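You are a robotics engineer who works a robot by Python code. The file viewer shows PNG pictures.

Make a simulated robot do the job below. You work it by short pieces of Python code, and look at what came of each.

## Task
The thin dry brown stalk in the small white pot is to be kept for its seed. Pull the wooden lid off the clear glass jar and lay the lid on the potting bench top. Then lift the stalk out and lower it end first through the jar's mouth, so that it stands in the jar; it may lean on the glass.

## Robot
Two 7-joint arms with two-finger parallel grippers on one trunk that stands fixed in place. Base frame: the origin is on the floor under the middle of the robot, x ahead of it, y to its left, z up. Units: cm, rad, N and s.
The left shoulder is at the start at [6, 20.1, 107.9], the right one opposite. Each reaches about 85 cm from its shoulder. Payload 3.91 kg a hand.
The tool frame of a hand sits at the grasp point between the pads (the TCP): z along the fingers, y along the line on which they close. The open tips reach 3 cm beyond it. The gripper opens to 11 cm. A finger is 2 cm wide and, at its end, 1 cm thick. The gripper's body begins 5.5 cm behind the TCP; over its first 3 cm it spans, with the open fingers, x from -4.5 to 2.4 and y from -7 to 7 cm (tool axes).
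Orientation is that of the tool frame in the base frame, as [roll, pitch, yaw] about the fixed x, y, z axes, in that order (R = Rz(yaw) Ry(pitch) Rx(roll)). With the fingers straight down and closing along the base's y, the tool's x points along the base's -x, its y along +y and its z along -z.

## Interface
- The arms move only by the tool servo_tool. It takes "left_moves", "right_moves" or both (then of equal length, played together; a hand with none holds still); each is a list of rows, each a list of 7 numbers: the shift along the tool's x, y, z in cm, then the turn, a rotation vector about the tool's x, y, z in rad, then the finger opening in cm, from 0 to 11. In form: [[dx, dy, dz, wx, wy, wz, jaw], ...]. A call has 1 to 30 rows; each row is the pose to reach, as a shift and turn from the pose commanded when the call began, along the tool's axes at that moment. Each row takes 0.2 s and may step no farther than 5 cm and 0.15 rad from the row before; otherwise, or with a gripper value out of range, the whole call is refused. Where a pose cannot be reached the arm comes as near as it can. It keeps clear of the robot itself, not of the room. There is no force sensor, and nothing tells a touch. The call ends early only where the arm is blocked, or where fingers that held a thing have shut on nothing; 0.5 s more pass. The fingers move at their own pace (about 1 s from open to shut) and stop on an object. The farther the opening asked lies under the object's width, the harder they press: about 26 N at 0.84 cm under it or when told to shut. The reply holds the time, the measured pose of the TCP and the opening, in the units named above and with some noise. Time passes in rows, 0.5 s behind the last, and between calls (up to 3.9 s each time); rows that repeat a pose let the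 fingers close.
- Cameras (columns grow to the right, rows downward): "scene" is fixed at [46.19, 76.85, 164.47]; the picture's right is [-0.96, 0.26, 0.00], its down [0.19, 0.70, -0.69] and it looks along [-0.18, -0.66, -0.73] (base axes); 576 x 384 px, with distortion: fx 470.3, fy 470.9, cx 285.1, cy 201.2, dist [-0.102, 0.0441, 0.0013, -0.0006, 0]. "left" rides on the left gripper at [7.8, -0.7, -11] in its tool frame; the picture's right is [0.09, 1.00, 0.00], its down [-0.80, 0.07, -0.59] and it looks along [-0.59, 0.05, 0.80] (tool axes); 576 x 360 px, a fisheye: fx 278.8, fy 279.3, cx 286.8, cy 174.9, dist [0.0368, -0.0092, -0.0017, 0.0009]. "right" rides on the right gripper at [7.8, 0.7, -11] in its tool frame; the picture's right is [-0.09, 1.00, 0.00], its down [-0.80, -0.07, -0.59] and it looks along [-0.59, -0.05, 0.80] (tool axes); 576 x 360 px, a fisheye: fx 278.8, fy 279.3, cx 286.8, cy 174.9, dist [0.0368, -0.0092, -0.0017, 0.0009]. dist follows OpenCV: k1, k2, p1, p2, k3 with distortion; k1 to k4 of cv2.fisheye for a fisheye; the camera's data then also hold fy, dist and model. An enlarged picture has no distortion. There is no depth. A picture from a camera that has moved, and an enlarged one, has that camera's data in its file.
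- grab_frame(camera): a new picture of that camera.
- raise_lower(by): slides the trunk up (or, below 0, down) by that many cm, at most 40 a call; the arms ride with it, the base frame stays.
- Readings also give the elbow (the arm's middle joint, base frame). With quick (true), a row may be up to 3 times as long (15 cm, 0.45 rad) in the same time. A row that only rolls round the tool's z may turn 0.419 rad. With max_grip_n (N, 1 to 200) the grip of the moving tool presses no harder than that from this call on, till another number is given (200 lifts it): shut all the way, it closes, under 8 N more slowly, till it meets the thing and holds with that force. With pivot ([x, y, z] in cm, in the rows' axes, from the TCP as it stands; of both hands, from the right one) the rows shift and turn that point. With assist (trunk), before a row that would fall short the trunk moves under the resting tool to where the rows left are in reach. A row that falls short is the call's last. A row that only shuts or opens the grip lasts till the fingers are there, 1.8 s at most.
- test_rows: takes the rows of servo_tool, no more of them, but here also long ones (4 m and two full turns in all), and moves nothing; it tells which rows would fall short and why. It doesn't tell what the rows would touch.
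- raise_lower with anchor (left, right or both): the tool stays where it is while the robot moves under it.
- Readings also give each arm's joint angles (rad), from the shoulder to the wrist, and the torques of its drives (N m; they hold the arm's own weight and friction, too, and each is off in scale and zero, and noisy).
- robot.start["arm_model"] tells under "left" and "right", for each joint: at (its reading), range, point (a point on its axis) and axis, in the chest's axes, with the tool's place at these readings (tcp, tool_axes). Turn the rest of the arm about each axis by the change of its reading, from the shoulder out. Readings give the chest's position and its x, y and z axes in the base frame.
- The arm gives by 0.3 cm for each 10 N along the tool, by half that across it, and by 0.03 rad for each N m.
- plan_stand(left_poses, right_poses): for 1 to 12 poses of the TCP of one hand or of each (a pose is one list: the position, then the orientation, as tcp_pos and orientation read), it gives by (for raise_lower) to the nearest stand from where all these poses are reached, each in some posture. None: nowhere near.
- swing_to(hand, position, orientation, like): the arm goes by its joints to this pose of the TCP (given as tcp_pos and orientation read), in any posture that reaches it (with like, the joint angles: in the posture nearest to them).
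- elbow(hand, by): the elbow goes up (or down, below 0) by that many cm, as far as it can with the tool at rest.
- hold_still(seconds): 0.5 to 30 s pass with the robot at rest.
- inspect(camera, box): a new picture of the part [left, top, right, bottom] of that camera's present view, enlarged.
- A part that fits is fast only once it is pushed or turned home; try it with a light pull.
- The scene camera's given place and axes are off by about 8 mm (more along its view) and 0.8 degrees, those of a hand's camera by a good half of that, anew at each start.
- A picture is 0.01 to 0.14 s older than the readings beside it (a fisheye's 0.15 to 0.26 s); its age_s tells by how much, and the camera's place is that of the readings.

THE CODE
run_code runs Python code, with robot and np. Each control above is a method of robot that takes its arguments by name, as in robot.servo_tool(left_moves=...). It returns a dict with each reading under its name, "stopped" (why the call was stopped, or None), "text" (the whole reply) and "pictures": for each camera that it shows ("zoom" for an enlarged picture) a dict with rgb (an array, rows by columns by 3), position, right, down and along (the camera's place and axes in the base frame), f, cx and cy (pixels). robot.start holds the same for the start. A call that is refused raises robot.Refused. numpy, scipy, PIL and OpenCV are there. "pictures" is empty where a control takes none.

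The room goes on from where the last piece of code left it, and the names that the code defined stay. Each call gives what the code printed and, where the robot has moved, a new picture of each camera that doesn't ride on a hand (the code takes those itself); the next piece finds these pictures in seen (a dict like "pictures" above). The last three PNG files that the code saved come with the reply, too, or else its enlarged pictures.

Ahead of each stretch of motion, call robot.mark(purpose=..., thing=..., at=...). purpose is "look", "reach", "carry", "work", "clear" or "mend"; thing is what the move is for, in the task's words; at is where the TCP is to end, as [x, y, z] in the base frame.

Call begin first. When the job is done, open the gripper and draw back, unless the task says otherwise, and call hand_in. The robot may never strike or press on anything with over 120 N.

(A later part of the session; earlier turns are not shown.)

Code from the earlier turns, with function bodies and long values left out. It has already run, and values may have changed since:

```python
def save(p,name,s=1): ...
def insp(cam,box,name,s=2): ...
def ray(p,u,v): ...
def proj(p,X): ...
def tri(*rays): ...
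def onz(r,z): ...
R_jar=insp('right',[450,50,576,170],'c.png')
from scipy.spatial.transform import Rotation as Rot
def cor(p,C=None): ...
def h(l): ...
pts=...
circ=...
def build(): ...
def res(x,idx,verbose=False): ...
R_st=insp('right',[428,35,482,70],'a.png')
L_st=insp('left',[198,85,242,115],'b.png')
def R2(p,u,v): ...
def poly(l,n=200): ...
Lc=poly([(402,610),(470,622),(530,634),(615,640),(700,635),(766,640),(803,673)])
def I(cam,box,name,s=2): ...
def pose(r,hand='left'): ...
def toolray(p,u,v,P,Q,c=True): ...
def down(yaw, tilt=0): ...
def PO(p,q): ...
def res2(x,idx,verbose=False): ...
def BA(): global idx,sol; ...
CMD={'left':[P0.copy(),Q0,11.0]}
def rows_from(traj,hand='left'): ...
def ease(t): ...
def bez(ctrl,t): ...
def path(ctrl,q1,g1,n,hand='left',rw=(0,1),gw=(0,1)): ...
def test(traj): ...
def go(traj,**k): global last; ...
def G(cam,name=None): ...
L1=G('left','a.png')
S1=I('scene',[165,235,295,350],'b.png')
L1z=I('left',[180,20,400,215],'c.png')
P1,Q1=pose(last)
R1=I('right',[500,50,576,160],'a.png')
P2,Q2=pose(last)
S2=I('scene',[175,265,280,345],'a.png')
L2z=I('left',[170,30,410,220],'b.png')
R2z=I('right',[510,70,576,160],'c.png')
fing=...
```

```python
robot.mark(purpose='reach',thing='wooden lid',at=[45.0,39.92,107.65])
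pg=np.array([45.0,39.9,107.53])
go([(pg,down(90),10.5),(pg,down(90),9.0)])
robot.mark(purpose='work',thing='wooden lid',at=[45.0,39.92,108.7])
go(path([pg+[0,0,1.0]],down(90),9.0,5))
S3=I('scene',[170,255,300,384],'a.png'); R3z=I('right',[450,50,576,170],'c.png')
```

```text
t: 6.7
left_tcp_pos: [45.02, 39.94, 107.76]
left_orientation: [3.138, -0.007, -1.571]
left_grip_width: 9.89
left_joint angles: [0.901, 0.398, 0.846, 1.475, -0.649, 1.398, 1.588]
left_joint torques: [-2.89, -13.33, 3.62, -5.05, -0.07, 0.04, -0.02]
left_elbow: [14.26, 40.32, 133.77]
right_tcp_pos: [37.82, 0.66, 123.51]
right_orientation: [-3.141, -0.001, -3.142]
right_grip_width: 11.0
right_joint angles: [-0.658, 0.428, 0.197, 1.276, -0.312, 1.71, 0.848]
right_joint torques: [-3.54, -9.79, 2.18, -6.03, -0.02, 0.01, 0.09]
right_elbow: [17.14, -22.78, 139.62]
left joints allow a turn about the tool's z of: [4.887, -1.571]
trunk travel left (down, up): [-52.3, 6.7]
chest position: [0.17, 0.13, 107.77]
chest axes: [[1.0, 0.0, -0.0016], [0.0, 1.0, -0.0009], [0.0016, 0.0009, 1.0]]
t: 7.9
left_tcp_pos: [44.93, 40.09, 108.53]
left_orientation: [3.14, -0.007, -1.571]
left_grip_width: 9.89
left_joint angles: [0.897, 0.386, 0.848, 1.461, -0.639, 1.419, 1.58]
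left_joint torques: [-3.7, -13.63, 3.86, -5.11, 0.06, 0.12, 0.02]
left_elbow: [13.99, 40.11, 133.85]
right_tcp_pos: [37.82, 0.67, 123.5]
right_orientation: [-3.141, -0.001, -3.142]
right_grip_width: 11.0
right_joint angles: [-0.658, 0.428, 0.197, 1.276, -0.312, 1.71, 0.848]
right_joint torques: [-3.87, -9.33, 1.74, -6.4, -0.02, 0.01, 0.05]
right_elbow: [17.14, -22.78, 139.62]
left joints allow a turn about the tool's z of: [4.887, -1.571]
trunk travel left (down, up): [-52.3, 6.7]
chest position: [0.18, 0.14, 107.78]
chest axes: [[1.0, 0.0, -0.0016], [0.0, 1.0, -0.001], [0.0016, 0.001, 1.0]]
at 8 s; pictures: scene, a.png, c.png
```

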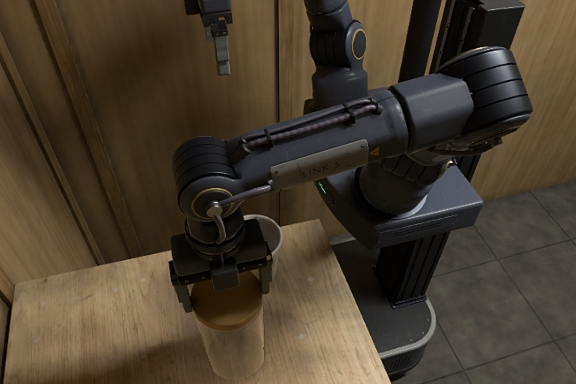

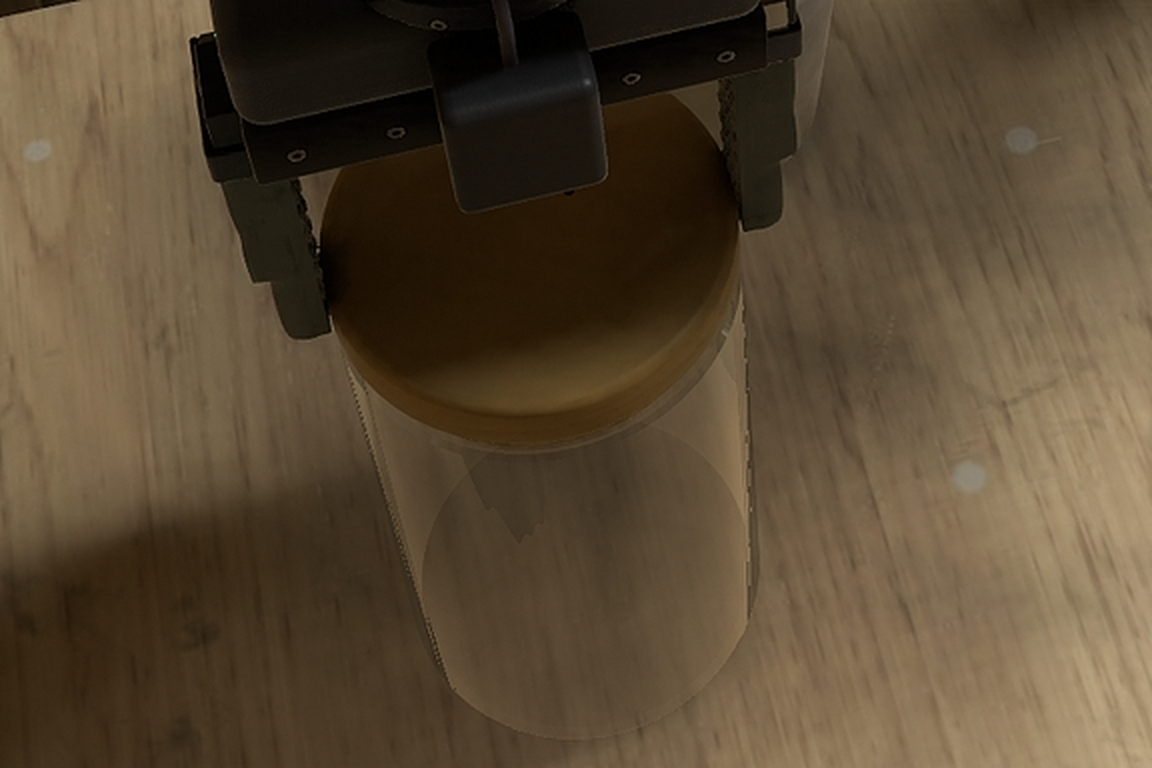

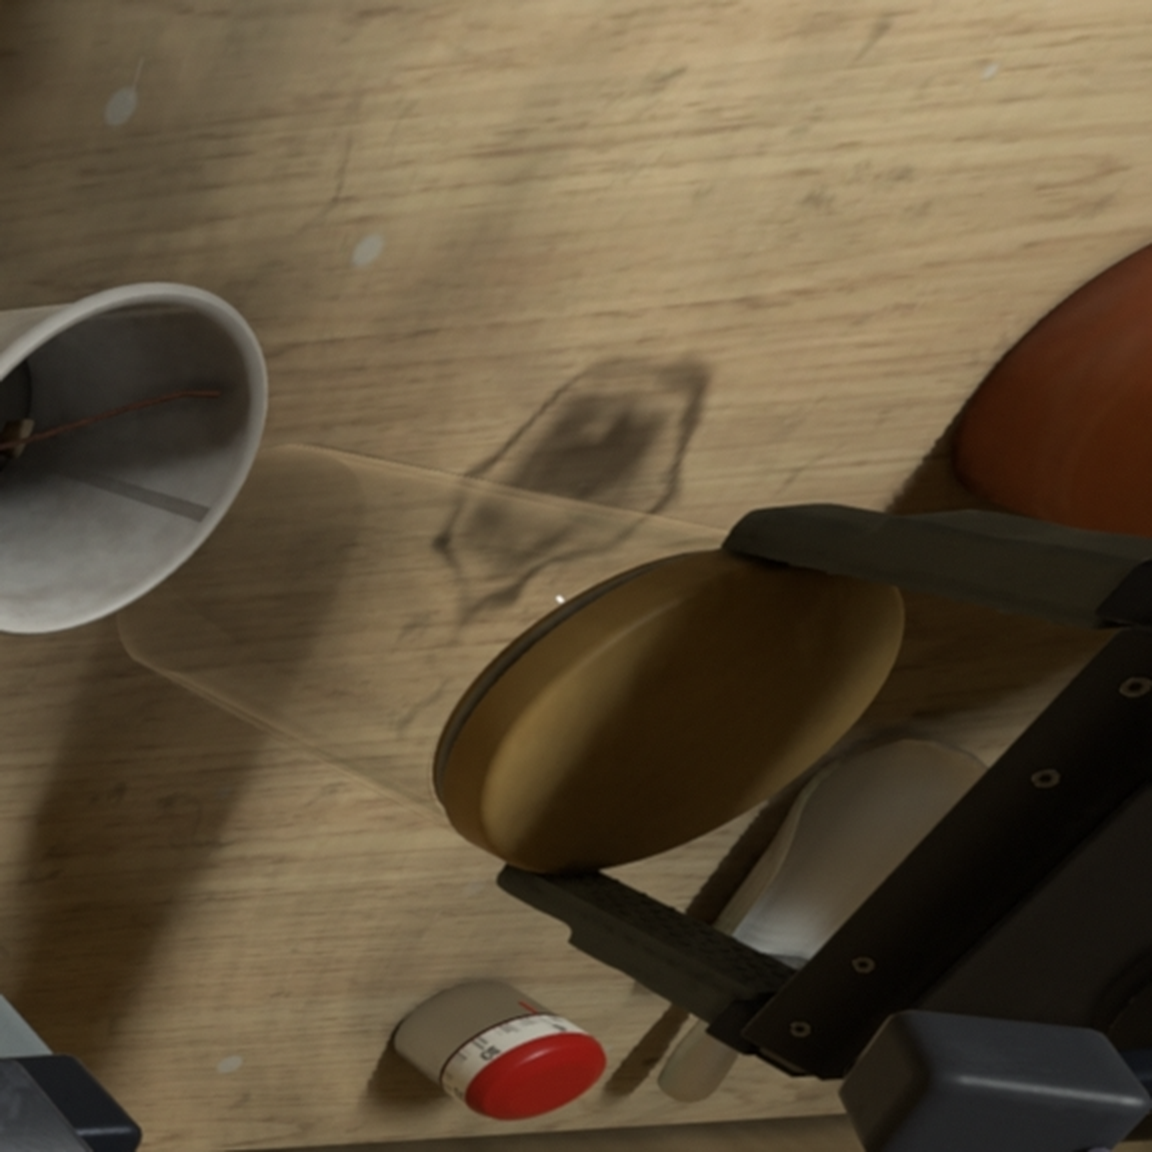

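```python
from scipy.interpolate import PchipInterpolator, CubicSpline
def via(wps,q1,g1,n,hand='left',rw=(0,1),gw=(0,1),rad=4):
    # polyline with rounded corners, eased by arc length
    P,Q,g0=CMD[hand]; W=[P]+[np.array(w,float) for w in wps]; pts_=[W[0]]
    for a,b,c in zip(W,W[1:],W[2:]):
        r1=min(rad,np.linalg.norm(b-a)*.5); r2=min(rad,np.linalg.norm(c-b)*.5)
        s=b+(a-b)/np.linalg.norm(a-b)*r1; e=b+(c-b)/np.linalg.norm(c-b)*r2
        pts_+=[bez([s,b,e],t) for t in np.linspace(0,1,12)]
    pts_.append(W[-1]); A=poly(pts_,1001); rv=(Q.inv()*q1).as_rotvec(); out=[]
    for i in range(1,n+1):
        t=i/n; w=lambda a:ease(float(np.clip((t-a[0])/(a[1]-a[0]),0,1)))
        out.append((A[int(round(1000*ease(t)))],Q*Rot.from_rotvec(rv*w(rw)),g0+(g1-g0)*w(gw)))
    return out
T=via([[45.0,39.9,112.5],[34.5,52.5,110.5],[33.5,53.5,93.3]],down(90),9.0,19,rad=6)
print(np.array([t[0] for t in T])); test(T)
robot.mark(purpose='carry',thing='wooden lid',at=[33.5,53.5,91.6])
go(T)
P4,Q4=pose(last)
L4=G('left','a.png'); R4=I('right',[480,30,560,110],'b.png'); S4=I('scene',[260,300,386,384],'c.png')
```

```text
[[ 45.     39.9   108.807]
 [ 45.     39.9   109.604]
 [ 44.969  39.937 110.848]
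 [ 44.167  40.9   111.774]
 [ 42.912  42.406 111.966]
 [ 41.473  44.132 111.821]
 [ 39.91   46.008 111.53 ]
 [ 38.237  48.016 111.206]
 [ 36.573  50.008 110.491]
 [ 35.192  51.649 108.883]
 [ 34.39   52.585 106.499]
 [ 34.116  52.884 103.901]
 [ 33.974  53.026 101.45 ]
 [ 33.843  53.157  99.205]
 [ 33.729  53.271  97.237]
 [ 33.635  53.365  95.614]
 [ 33.562  53.438  94.37 ]
 [ 33.516  53.484  93.576]
 [ 33.5    53.5    93.3  ]]
every row is in reach
t: 12.0
left_tcp_pos: [33.45, 53.27, 93.42]
left_orientation: [3.141, -0.001, -1.57]
left_grip_width: 9.89
left_joint angles: [1.337, 0.443, 0.693, 1.686, -0.67, 0.963, 1.197]
left_joint torques: [-1.8, -14.2, 3.09, -3.73, -0.07, -0.02, 0.04]
left_elbow: [9.56, 44.01, 131.72]
right_tcp_pos: [37.82, 0.67, 123.51]
right_orientation: [-3.141, -0.001, -3.142]
right_grip_width: 11.0
right_joint angles: [-0.656, 0.428, 0.197, 1.278, -0.312, 1.709, 0.846]
right_joint torques: [-3.77, -9.94, 1.97, -6.13, 0.06, 0.0, 0.09]
right_elbow: [17.35, -22.42, 139.72]
left joints allow a turn about the tool's z of: [4.538, -2.094]
trunk travel left (down, up): [-52.3, 6.7]
chest position: [0.14, 0.17, 107.82]
chest axes: [[1.0, 0.0, -0.0013], [0.0, 1.0, -0.0013], [0.0013, 0.0013, 1.0]]
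at 12 s; pictures: scene, a.png, b.png, c.png
```

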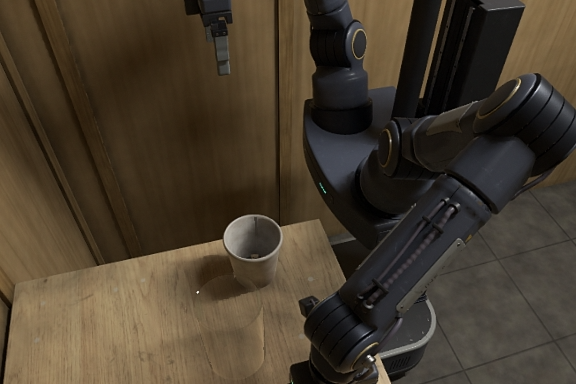

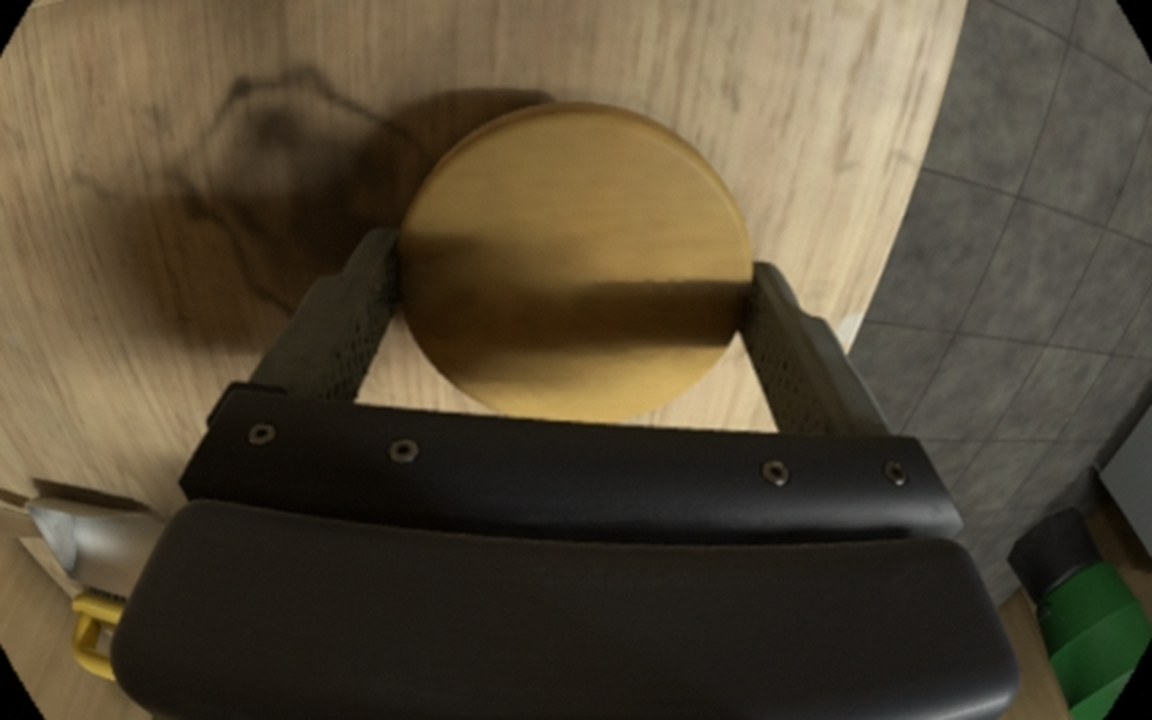

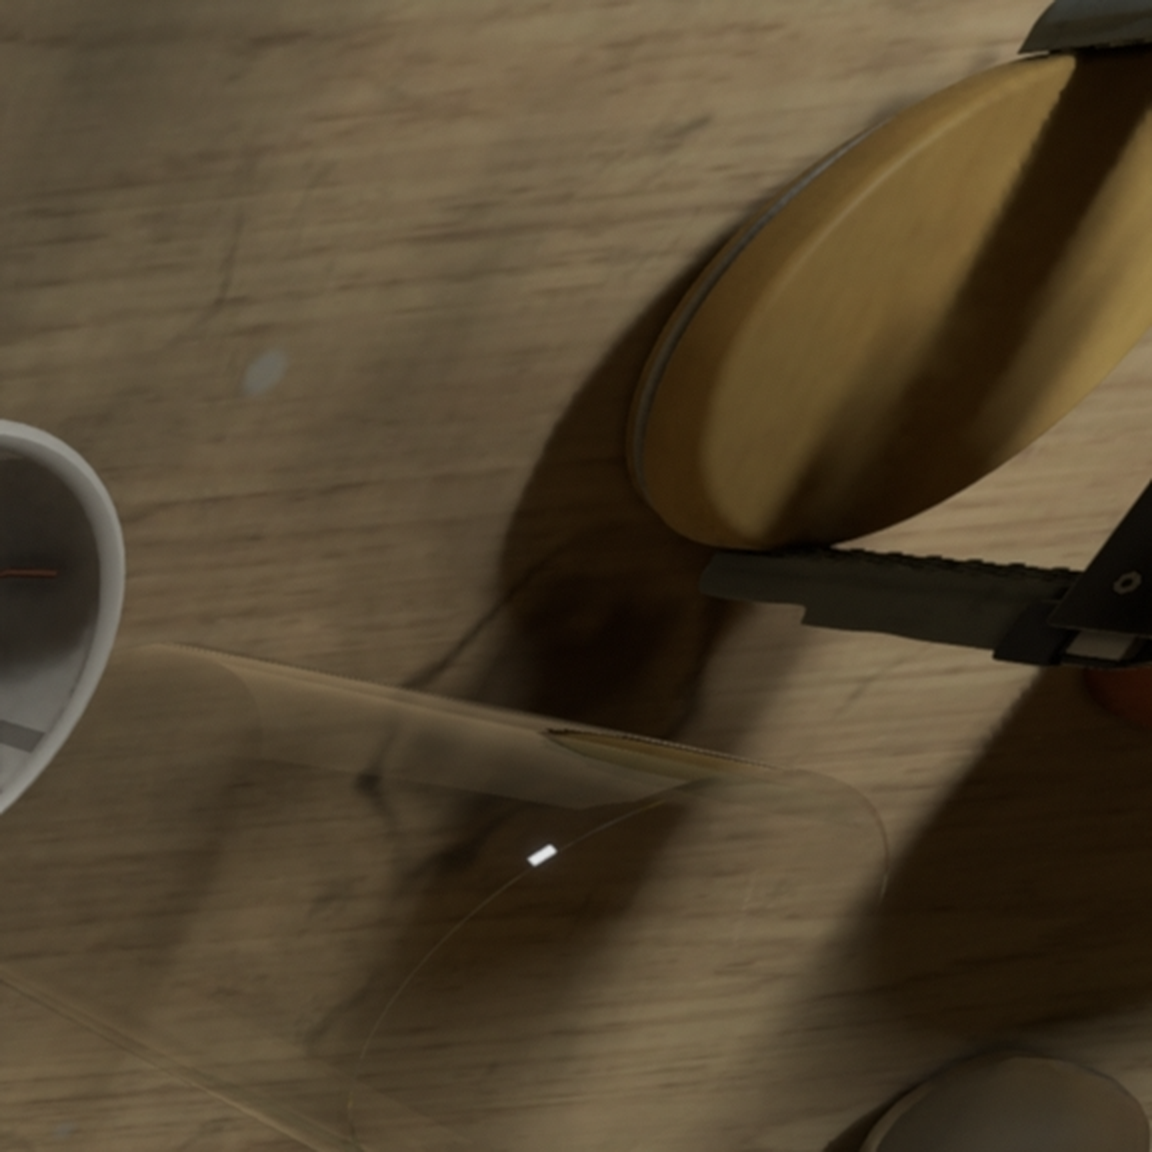

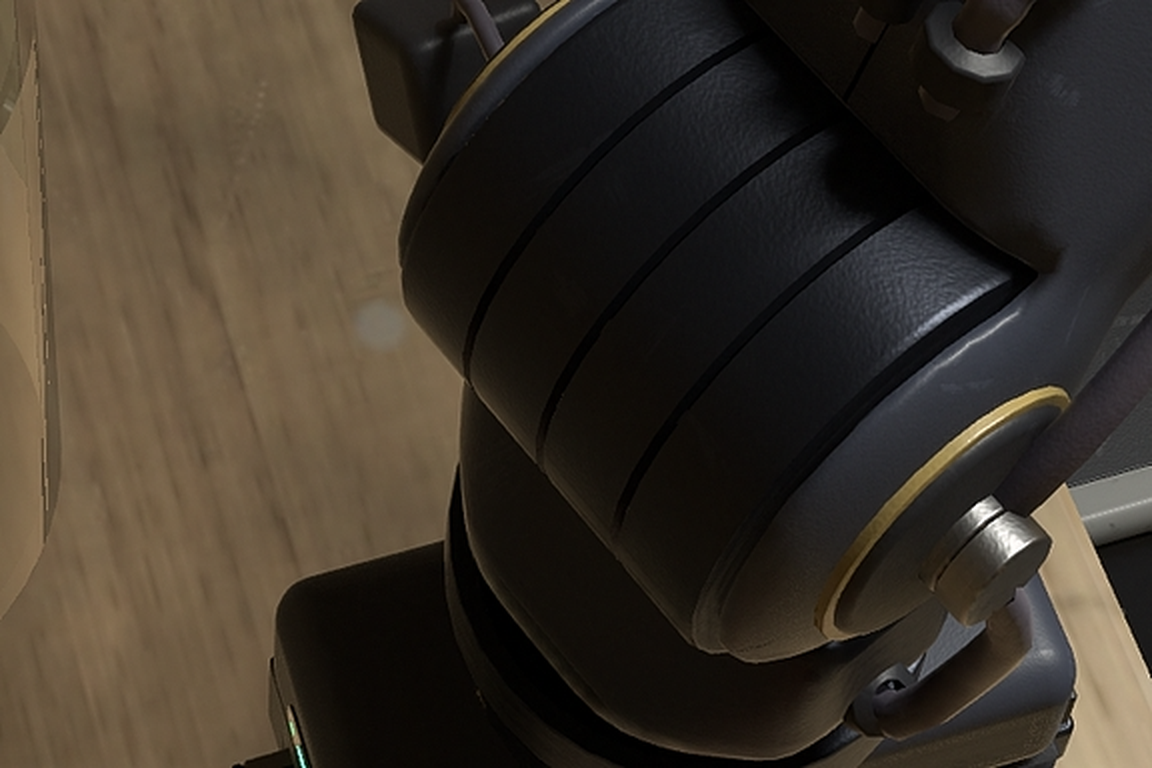

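```python
pts['k']+= [(L4,197,207),(R4,369,783)]
fing+=[(R4,P4,Q4,9.89,1,1,1019,53,.1),(R4,P4,Q4,9.89,1,-1,716,552,.1)]
BA()
for uv in [(712,287),(660,385),(790,200),(645,470)]:
    print([round(np.hypot(*(onz(R2(R4,*uv),z)[:2]-P4[:2])),2) for z in (90.1,90.2,90.3,90.4)])
for uv in [(697,279),(643,378),(780,190),(627,460)]:
    print([round(np.hypot(*(onz(R2(R4,*uv),z)[:2]-P4[:2])),2) for z in (89.3,89.4,89.5,89.6,89.7,89.8)])
```

```text
w1 [28.342 29.187 87.999] [ 0.4 -0.   0.1  0.2 -0.5 -0.3  0.6 -0.   0.2  0.3]
w2 [35.675 20.786 87.999] [-0.3  0.2  0.2 -0.1]
w3 [33.414 40.016 87.999] [ 0.7 -0.2  0.4 -1.2  0.2  0.6  0.3 -1.2 -1.1 -1.  -1.5 -0.7]
k [46.311 49.607 87.999] [   8.5   16.2    3.3   21.4    3.5 -100.     1.2   24.1]
w4 [75.42  52.154 87.999] [-0.4  0.7 -0.8 -1. ]
lidtop [ 44.988  39.891 105.809   4.885] [ 0.2 -1.  -1.9  0.  -0.8  1.   0.7  0.5  0.5  0.5  0.3  0.3 -0.8  1.4
  1.  -0.1 -0.7 -0.2 -0.3 -1.  -0.5  0.3 -1.3 -0.7 -1.6 -0.1  1.3  0.6]
lidbot [ 45.007  39.948 104.59    5.047] [ 0.6 -0.3 -0.3  1.2  0.8  0.3  0.3 -0.   0.2 -0.7 -1.4  0.7  0.  -1.3
  0.6  0.3  0.5  0.1 -0.4  0.4]
potrim [37.998 24.933 98.963  5.175] [-0.1 -0.1  0.3  0.9  0.4  0.  -0.8 -0.4 -0.2 -0.5  0.6 -0.  -0.5  0.3]
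potrimin [38.053 24.96  99.145  4.85 ] [-0.1 -0.5  0.6  0.1  0.5 -0.2  0.1  0.5 -0.3 -0.4 -0.  -0.1  0.4 -0.4]
jarbase [45.08  39.915 88.195  4.915] [ 0.1  0.1 -0.3 -0.3 -0.8  0.6 -0.2  0.1  0.7]
potbase [38.136 24.986 88.153  3.778] [ 0.2  0.1  0.4 -0.  -0.  -0.4 -0.  -0.1 -0.7 -0.5  1.1]
left 1 -1 [-0.5  1. ]; left -1 -1 [-0.8  0.9]; left 1 1 [0.6 0.5]; left -1 1 [ 1.1 -0.3]; scene -1 -1 [ 0.6 -0.5]; scene 1 -1 [-0.4 -0.1]; scene -1 -1 [0.6 0.1]; right 1 -1 [-0.9  0.8]; right -1 -1 [-0.4  0.3]; right 1 1 [-0.7  0.6]; right -1 1 [-0.   1.2]; scene -1 -1 [0.6 1. ]; scene -1 1 [-0.4  1.5]; scene -1 -1 [1.4 0.4]; scene -1 1 [-0.1  1. ]; right 1 1 [-0.4  0.1]; right 1 -1 [ 0.3 -1. ]; right 1 1 [-0.1  0.6]; right 1 -1 [ 0.8 -0.3]; right -1 -1 [ 0.2 -0. ]; right 1 1 [-2.4  1.4]; right 1 -1 [-1.2  0.2]; 
 [0.928 0.056 3.024]
scene [-0.376  0.503  1.332 -0.003  0.002  0.005]
left [-0.164  0.131 -0.126 -0.007  0.008 -0.003]
right [-0.344  0.362 -0.829  0.004  0.003  0.002]
[np.float64(4.73), np.float64(4.84), np.float64(4.94), np.float64(5.04)]
[np.float64(4.64), np.float64(4.74), np.float64(4.84), np.float64(4.95)]
[np.float64(4.74), np.float64(4.83), np.float64(4.92), np.float64(5.01)]
[np.float64(4.67), np.float64(4.75), np.float64(4.83), np.float64(4.91)]
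[np.float64(4.44), np.float64(4.54), np.float64(4.64), np.float64(4.74), np.float64(4.85), np.float64(4.95)]
[np.float64(4.33), np.float64(4.43), np.float64(4.53), np.float64(4.63), np.float64(4.73), np.float64(4.84)]
[np.float64(4.49), np.float64(4.58), np.float64(4.66), np.float64(4.74), np.float64(4.83), np.float64(4.91)]
[np.float64(4.4), np.float64(4.48), np.float64(4.55), np.float64(4.63), np.float64(4.71), np.float64(4.79)]
at 12 s; pictures: none, as the robot has not moved
```

```python
pts['k'][2]=(L4,239,88)
BA()
for uv in [(712,287),(660,385),(790,200),(645,470)]:
    print(np.array([np.hypot(*(onz(R2(R4,*uv),z)[:2]-P4[:2])) for z in (90.1,90.2,90.3,90.4)]))
for uv in [(697,279),(643,378),(780,190),(627,460)]:
    print(np.array([np.hypot(*(onz(R2(R4,*uv),z)[:2]-P4[:2])) for z in (89.3,89.4,89.5,89.6,89.7,89.8)]))
```

```text
w1 [28.287 29.113 87.921] [ 0.4 -0.2  0.   0.2 -0.2 -0.2  0.6 -0.2  0.2  0.2]
w2 [35.647 20.707 87.921] [-0.1  0.1  0.1 -0. ]
w3 [33.379 39.951 87.921] [ 0.5 -0.5  0.4 -0.8  0.   1.3  0.3 -0.8 -0.5 -0.6 -1.  -0.6]
k [44.695 48.552 87.921] [ 0.5  1.1  1.  -1.4  0.2 -0.1 -1.1  1.3]
w4 [75.531 52.227 87.921] [ 0.  -0.   0.   0.1]
lidtop [ 44.973  39.92  105.702   4.938] [ 0.4 -0.8 -2.   0.  -1.2  0.7  0.5  0.2  0.1  0.   0.1  0.  -1.   1.1
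  0.6  0.1 -0.4  0.1 -0.1 -1.  -0.6  0.1 -0.6 -0.1 -1.2  0.3  1.6  0.6]
lidbot [ 44.983  39.954 104.542   5.062] [ 0.5 -0.3 -0.2  1.   0.6  0.4  0.3 -0.1  0.3 -0.5 -1.3  0.7 -0.  -1.1
  0.7  0.5  0.4 -0.  -0.4  0.2]
potrim [37.983 24.893 98.915  5.181] [-0.2 -0.1  0.2  0.9  0.4  0.2 -0.6 -0.4 -0.2 -0.4  0.7 -0.1 -0.6  0.2]
potrimin [38.041 24.923 99.087  4.851] [-0.1 -0.4  0.6  0.2  0.5 -0.3 -0.   0.4 -0.4 -0.4  0.1 -0.2  0.2 -0.2]
jarbase [45.032 39.901 88.119  4.939] [ 0.2  0.2 -0.2 -0.1 -0.8  0.6 -0.3 -0.1  0.4]
potbase [38.115 24.931 88.075  3.791] [ 0.2  0.1  0.4  0.  -0.1 -0.5  0.1 -0.1 -0.7 -0.5  1.1]
left 1 -1 [ 0.  -0.2]; left -1 -1 [-0.4  0.1]; left 1 1 [0.6 0.4]; left -1 1 [ 0.9 -0.1]; scene -1 -1 [ 0.4 -0.5]; scene 1 -1 [-0.4 -0.1]; scene -1 -1 [0.8 0.3]; right 1 -1 [-0.4  0.3]; right -1 -1 [ 0.1 -0.2]; right 1 1 [-0.8  0.5]; right -1 1 [-0.1  1.1]; scene -1 -1 [0.3 0.8]; scene -1 1 [-0.2  1.4]; scene -1 -1 [1.  0.2]; scene -1 1 [0.  0.9]; right 1 1 [-0.   0.5]; right 1 -1 [ 0.3 -0.4]; right 1 1 [0.1 1. ]; right 1 -1 [0.6 0.4]; right -1 -1 [0.3 0.7]; right 1 1 [-0.9  1.8]; right 1 -1 [-0.2  1.1]; 
 [0.939 0.075 3.032]
scene [-0.395  0.56   1.282 -0.003  0.003  0.004]
left [-0.173  0.198 -0.193 -0.004  0.009 -0.007]
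right [-0.314  0.39  -0.952  0.003  0.    -0.   ]
[4.912 5.015 5.118 5.222]
[4.792 4.893 4.995 5.096]
[4.916 5.005 5.094 5.185]
[4.766 4.845 4.924 5.005]
[4.622 4.723 4.824 4.925 5.026 5.128]
[4.486 4.587 4.688 4.789 4.89  4.991]
[4.672 4.754 4.838 4.922 5.006 5.092]
[4.495 4.573 4.652 4.732 4.813 4.895]
at 12 s; pictures: none, as the robot has not moved
```

```python
robot.mark(purpose='carry',thing='wooden lid',at=[33.5,53.4,91.85])
go(path([[33.5,53.5,91.75]],down(90),9.0,4))
R5=I('right',[500,30,570,90],'a.png')
robot.mark(purpose='clear',thing='wooden lid',at=[33.5,53.4,91.85])
go([(CMD['left'][0],down(90),11.0)])
R6=I('right',[500,30,570,90],'b.png'); L6=G('left','c.png')
ST=[]
for uv in [(95,679),(250,638),(420,592),(550,550),(700,500),(800,474),(897,449),(950,450),(1012,451)]:
    r=R2(R_st,*uv); c=[tri(r,R2(L_st,*w)) for w in Lc]
    i=np.argmin([np.linalg.norm(np.cross(k[0]-r[0],r[1])) for k in c]); ST.append(c[i][0])
ST=np.array([onz(R2(L_st,402,610),88.5)]+ST); print(ST)
```

```text
t: 12.9
left_tcp_pos: [33.45, 53.51, 92.27]
left_orientation: [3.139, 0.001, -1.57]
left_grip_width: 9.89
left_joint angles: [1.323, 0.471, 0.672, 1.684, -0.695, 0.942, 1.21]
left_joint torques: [-2.53, -11.36, 2.58, -1.72, 0.29, -0.15, 0.06]
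left_elbow: [9.9, 44.39, 131.15]
right_tcp_pos: [37.78, 0.63, 123.52]
right_orientation: [-3.141, -0.001, -3.142]
right_grip_width: 11.0
right_joint angles: [-0.656, 0.428, 0.197, 1.278, -0.312, 1.709, 0.846]
right_joint torques: [-3.54, -9.67, 1.58, -6.15, -0.04, -0.1, 0.11]
right_elbow: [17.35, -22.42, 139.72]
left joints allow a turn about the tool's z of: [4.538, -3.142]
trunk travel left (down, up): [-52.3, 6.7]
chest position: [0.05, 0.06, 107.87]
chest axes: [[1.0, 0.0001, -0.0009], [-0.0001, 1.0, -0.0009], [0.0009, 0.0009, 1.0]]
t: 13.8
left_tcp_pos: [33.45, 53.46, 91.74]
left_orientation: [-3.138, -0.001, -1.57]
left_grip_width: 10.98
left_joint angles: [1.326, 0.476, 0.67, 1.691, -0.695, 0.929, 1.21]
left_joint torques: [-1.72, -14.63, 3.39, -3.59, 0.09, -0.04, -0.04]
left_elbow: [9.68, 44.49, 131.18]
right_tcp_pos: [37.82, 0.67, 123.52]
right_orientation: [-3.141, -0.001, -3.142]
right_grip_width: 11.0
right_joint angles: [-0.656, 0.428, 0.197, 1.276, -0.312, 1.71, 0.846]
right_joint torques: [-3.15, -9.94, 1.91, -5.63, 0.03, -0.08, 0.02]
right_elbow: [17.35, -22.42, 139.72]
left joints allow a turn about the tool's z of: [4.538, -3.142]
trunk travel left (down, up): [-52.3, 6.7]
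chest position: [0.09, 0.09, 107.84]
chest axes: [[1.0, -0.0001, -0.0013], [0.0001, 1.0, -0.0012], [0.0013, 0.0012, 1.0]]
[[39.779 22.042 88.5  ]
 [38.741 24.252 91.335]
 [38.199 25.184 92.626]
 [37.695 26.308 93.646]
 [37.231 26.985 94.564]
 [36.649 27.481 95.911]
 [36.397 27.99  96.497]
 [36.144 28.373 97.179]
 [36.131 28.608 97.562]
 [36.109 28.869 98.007]]
at 14 s; pictures: scene, a.png, b.png, c.png
```

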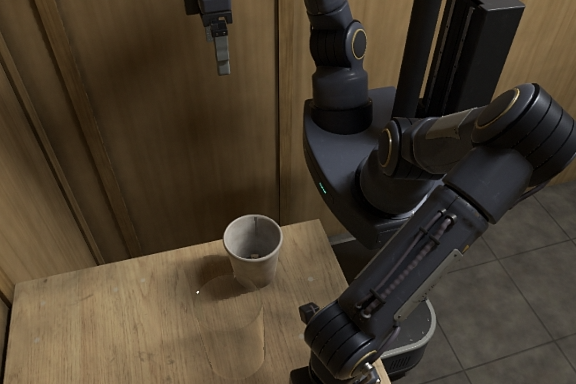

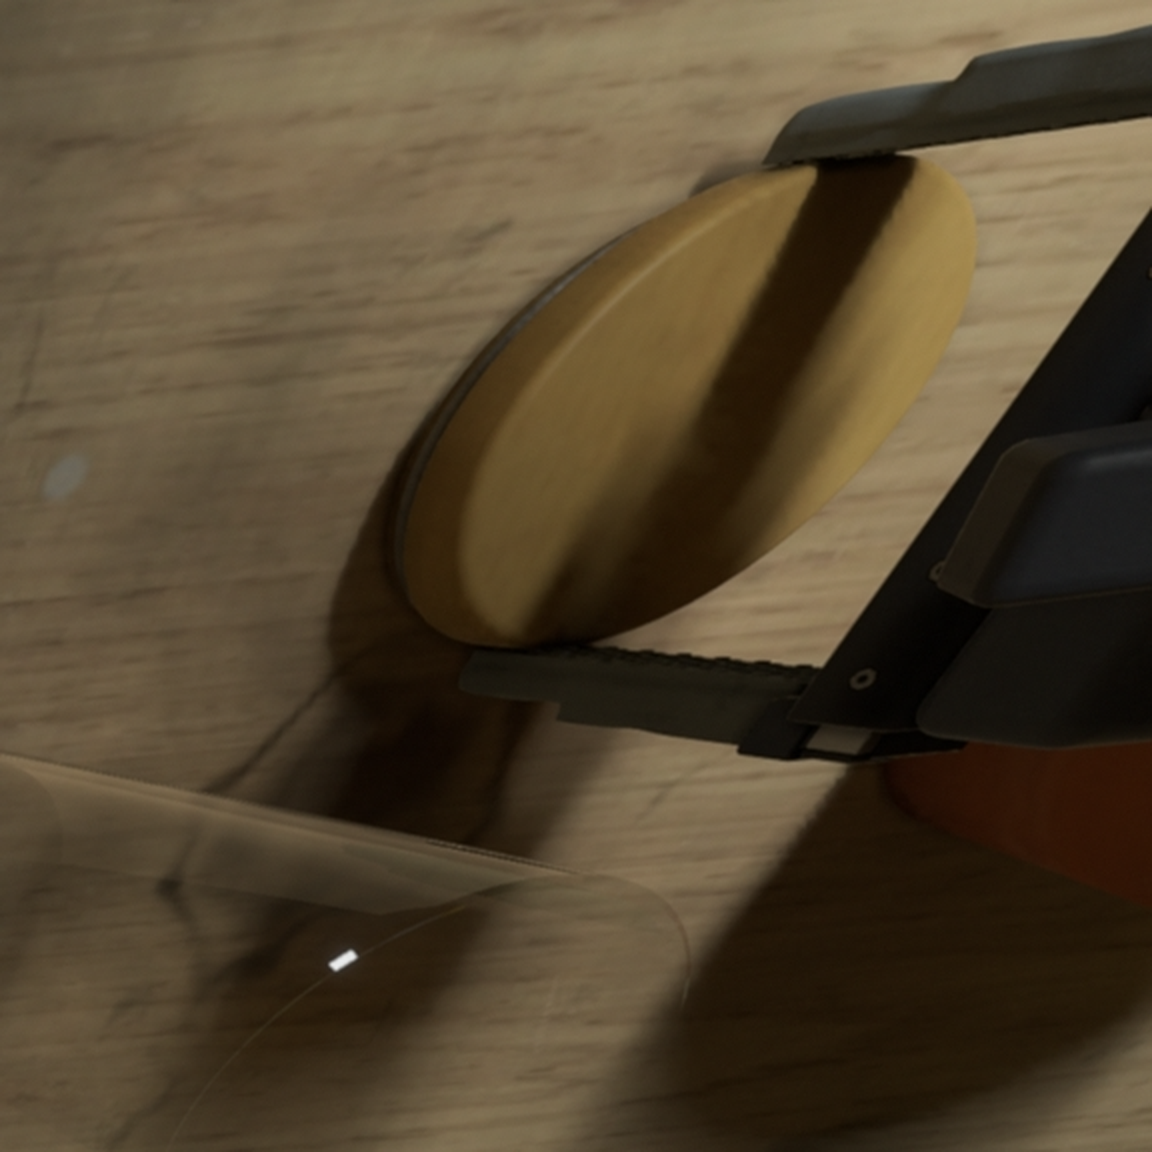

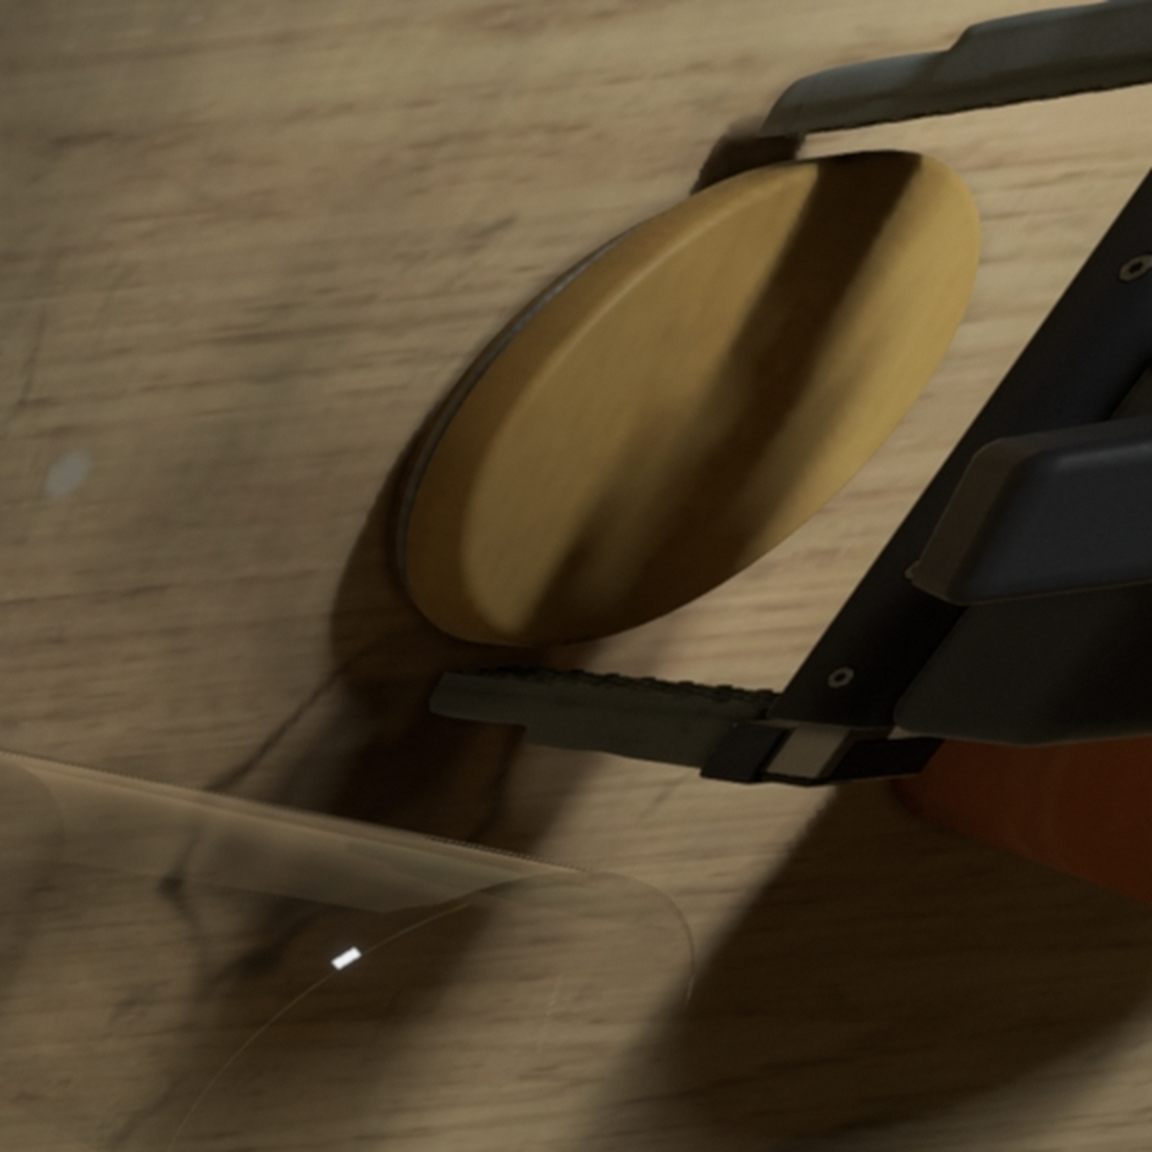

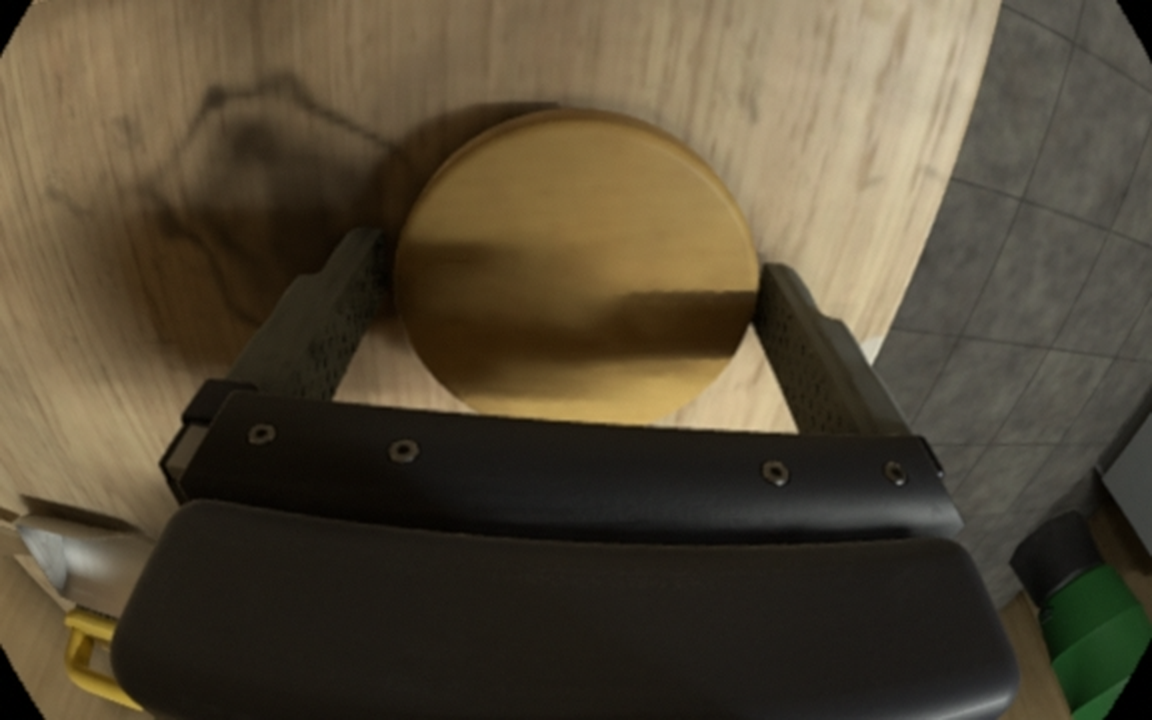

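```python
T=via([[33.5,53.5,109.5],[35.5,31,109.5],[36.7,27.3,104]],down(121),2.0,19,rad=9,rw=(.3,.95),gw=(.28,.85))
print(np.array([np.r_[t[0],t[2]] for t in T])); test(T)
robot.mark(purpose='reach',thing='thin dry brown stalk',at=[36.7,27.3,98.6])
go(T)
P7,Q7=pose(last)
L7=I('left',[205,10,375,180],'a.png'); R7=I('right',[400,10,506,100],'b.png'); S7=I('scene',[205,195,301,291],'c.png')
```

```text
[[ 33.5    53.5    92.093  11.   ]
 [ 33.5    53.5    93.08   11.   ]
 [ 33.5    53.5    94.625  11.   ]
 [ 33.5    53.5    96.642  11.   ]
 [ 33.5    53.5    99.088  11.   ]
 [ 33.505  53.44  101.876  10.898]
 [ 33.561  52.814 104.846  10.417]
 [ 33.723  50.993 107.508   9.619]
 [ 33.983  48.067 109.041   8.589]
 [ 34.276  44.775 109.489   7.411]
 [ 34.572  41.441 109.5     6.17 ]
 [ 34.866  38.194 109.468   4.952]
 [ 35.17   35.172 109.239   3.841]
 [ 35.494  32.454 108.72    2.923]
 [ 35.842  30.238 107.77    2.283]
 [ 36.188  28.879 106.347   2.005]
 [ 36.463  28.031 105.086   2.   ]
 [ 36.639  27.489 104.28    2.   ]
 [ 36.7    27.3   104.      2.   ]]
every row is in reach
t: 18.4
left_tcp_pos: [36.82, 27.44, 104.01]
left_orientation: [-3.141, 0.001, -1.028]
left_grip_width: 2.02
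left_joint angles: [0.997, 0.197, 1.077, 1.983, -0.579, 1.157, 2.45]
left_joint torques: [-1.99, -8.34, 2.82, -4.67, -0.05, -0.06, -0.03]
left_elbow: [9.51, 36.51, 137.03]
right_tcp_pos: [37.82, 0.64, 123.5]
right_orientation: [-3.141, -0.001, -3.142]
right_grip_width: 11.0
right_joint angles: [-0.658, 0.428, 0.197, 1.274, -0.312, 1.712, 0.846]
right_joint torques: [-3.53, -9.65, 1.76, -6.06, 0.04, -0.02, 0.08]
right_elbow: [17.26, -22.65, 139.74]
left joints allow a turn about the tool's z of: [5.934, -0.524]
trunk travel left (down, up): [-52.3, 6.7]
chest position: [0.14, 0.17, 107.8]
chest axes: [[1.0, 0.0, -0.0014], [0.0, 1.0, -0.0007], [0.0014, 0.0007, 1.0]]
at 18 s; pictures: scene, a.png, b.png, c.png
```

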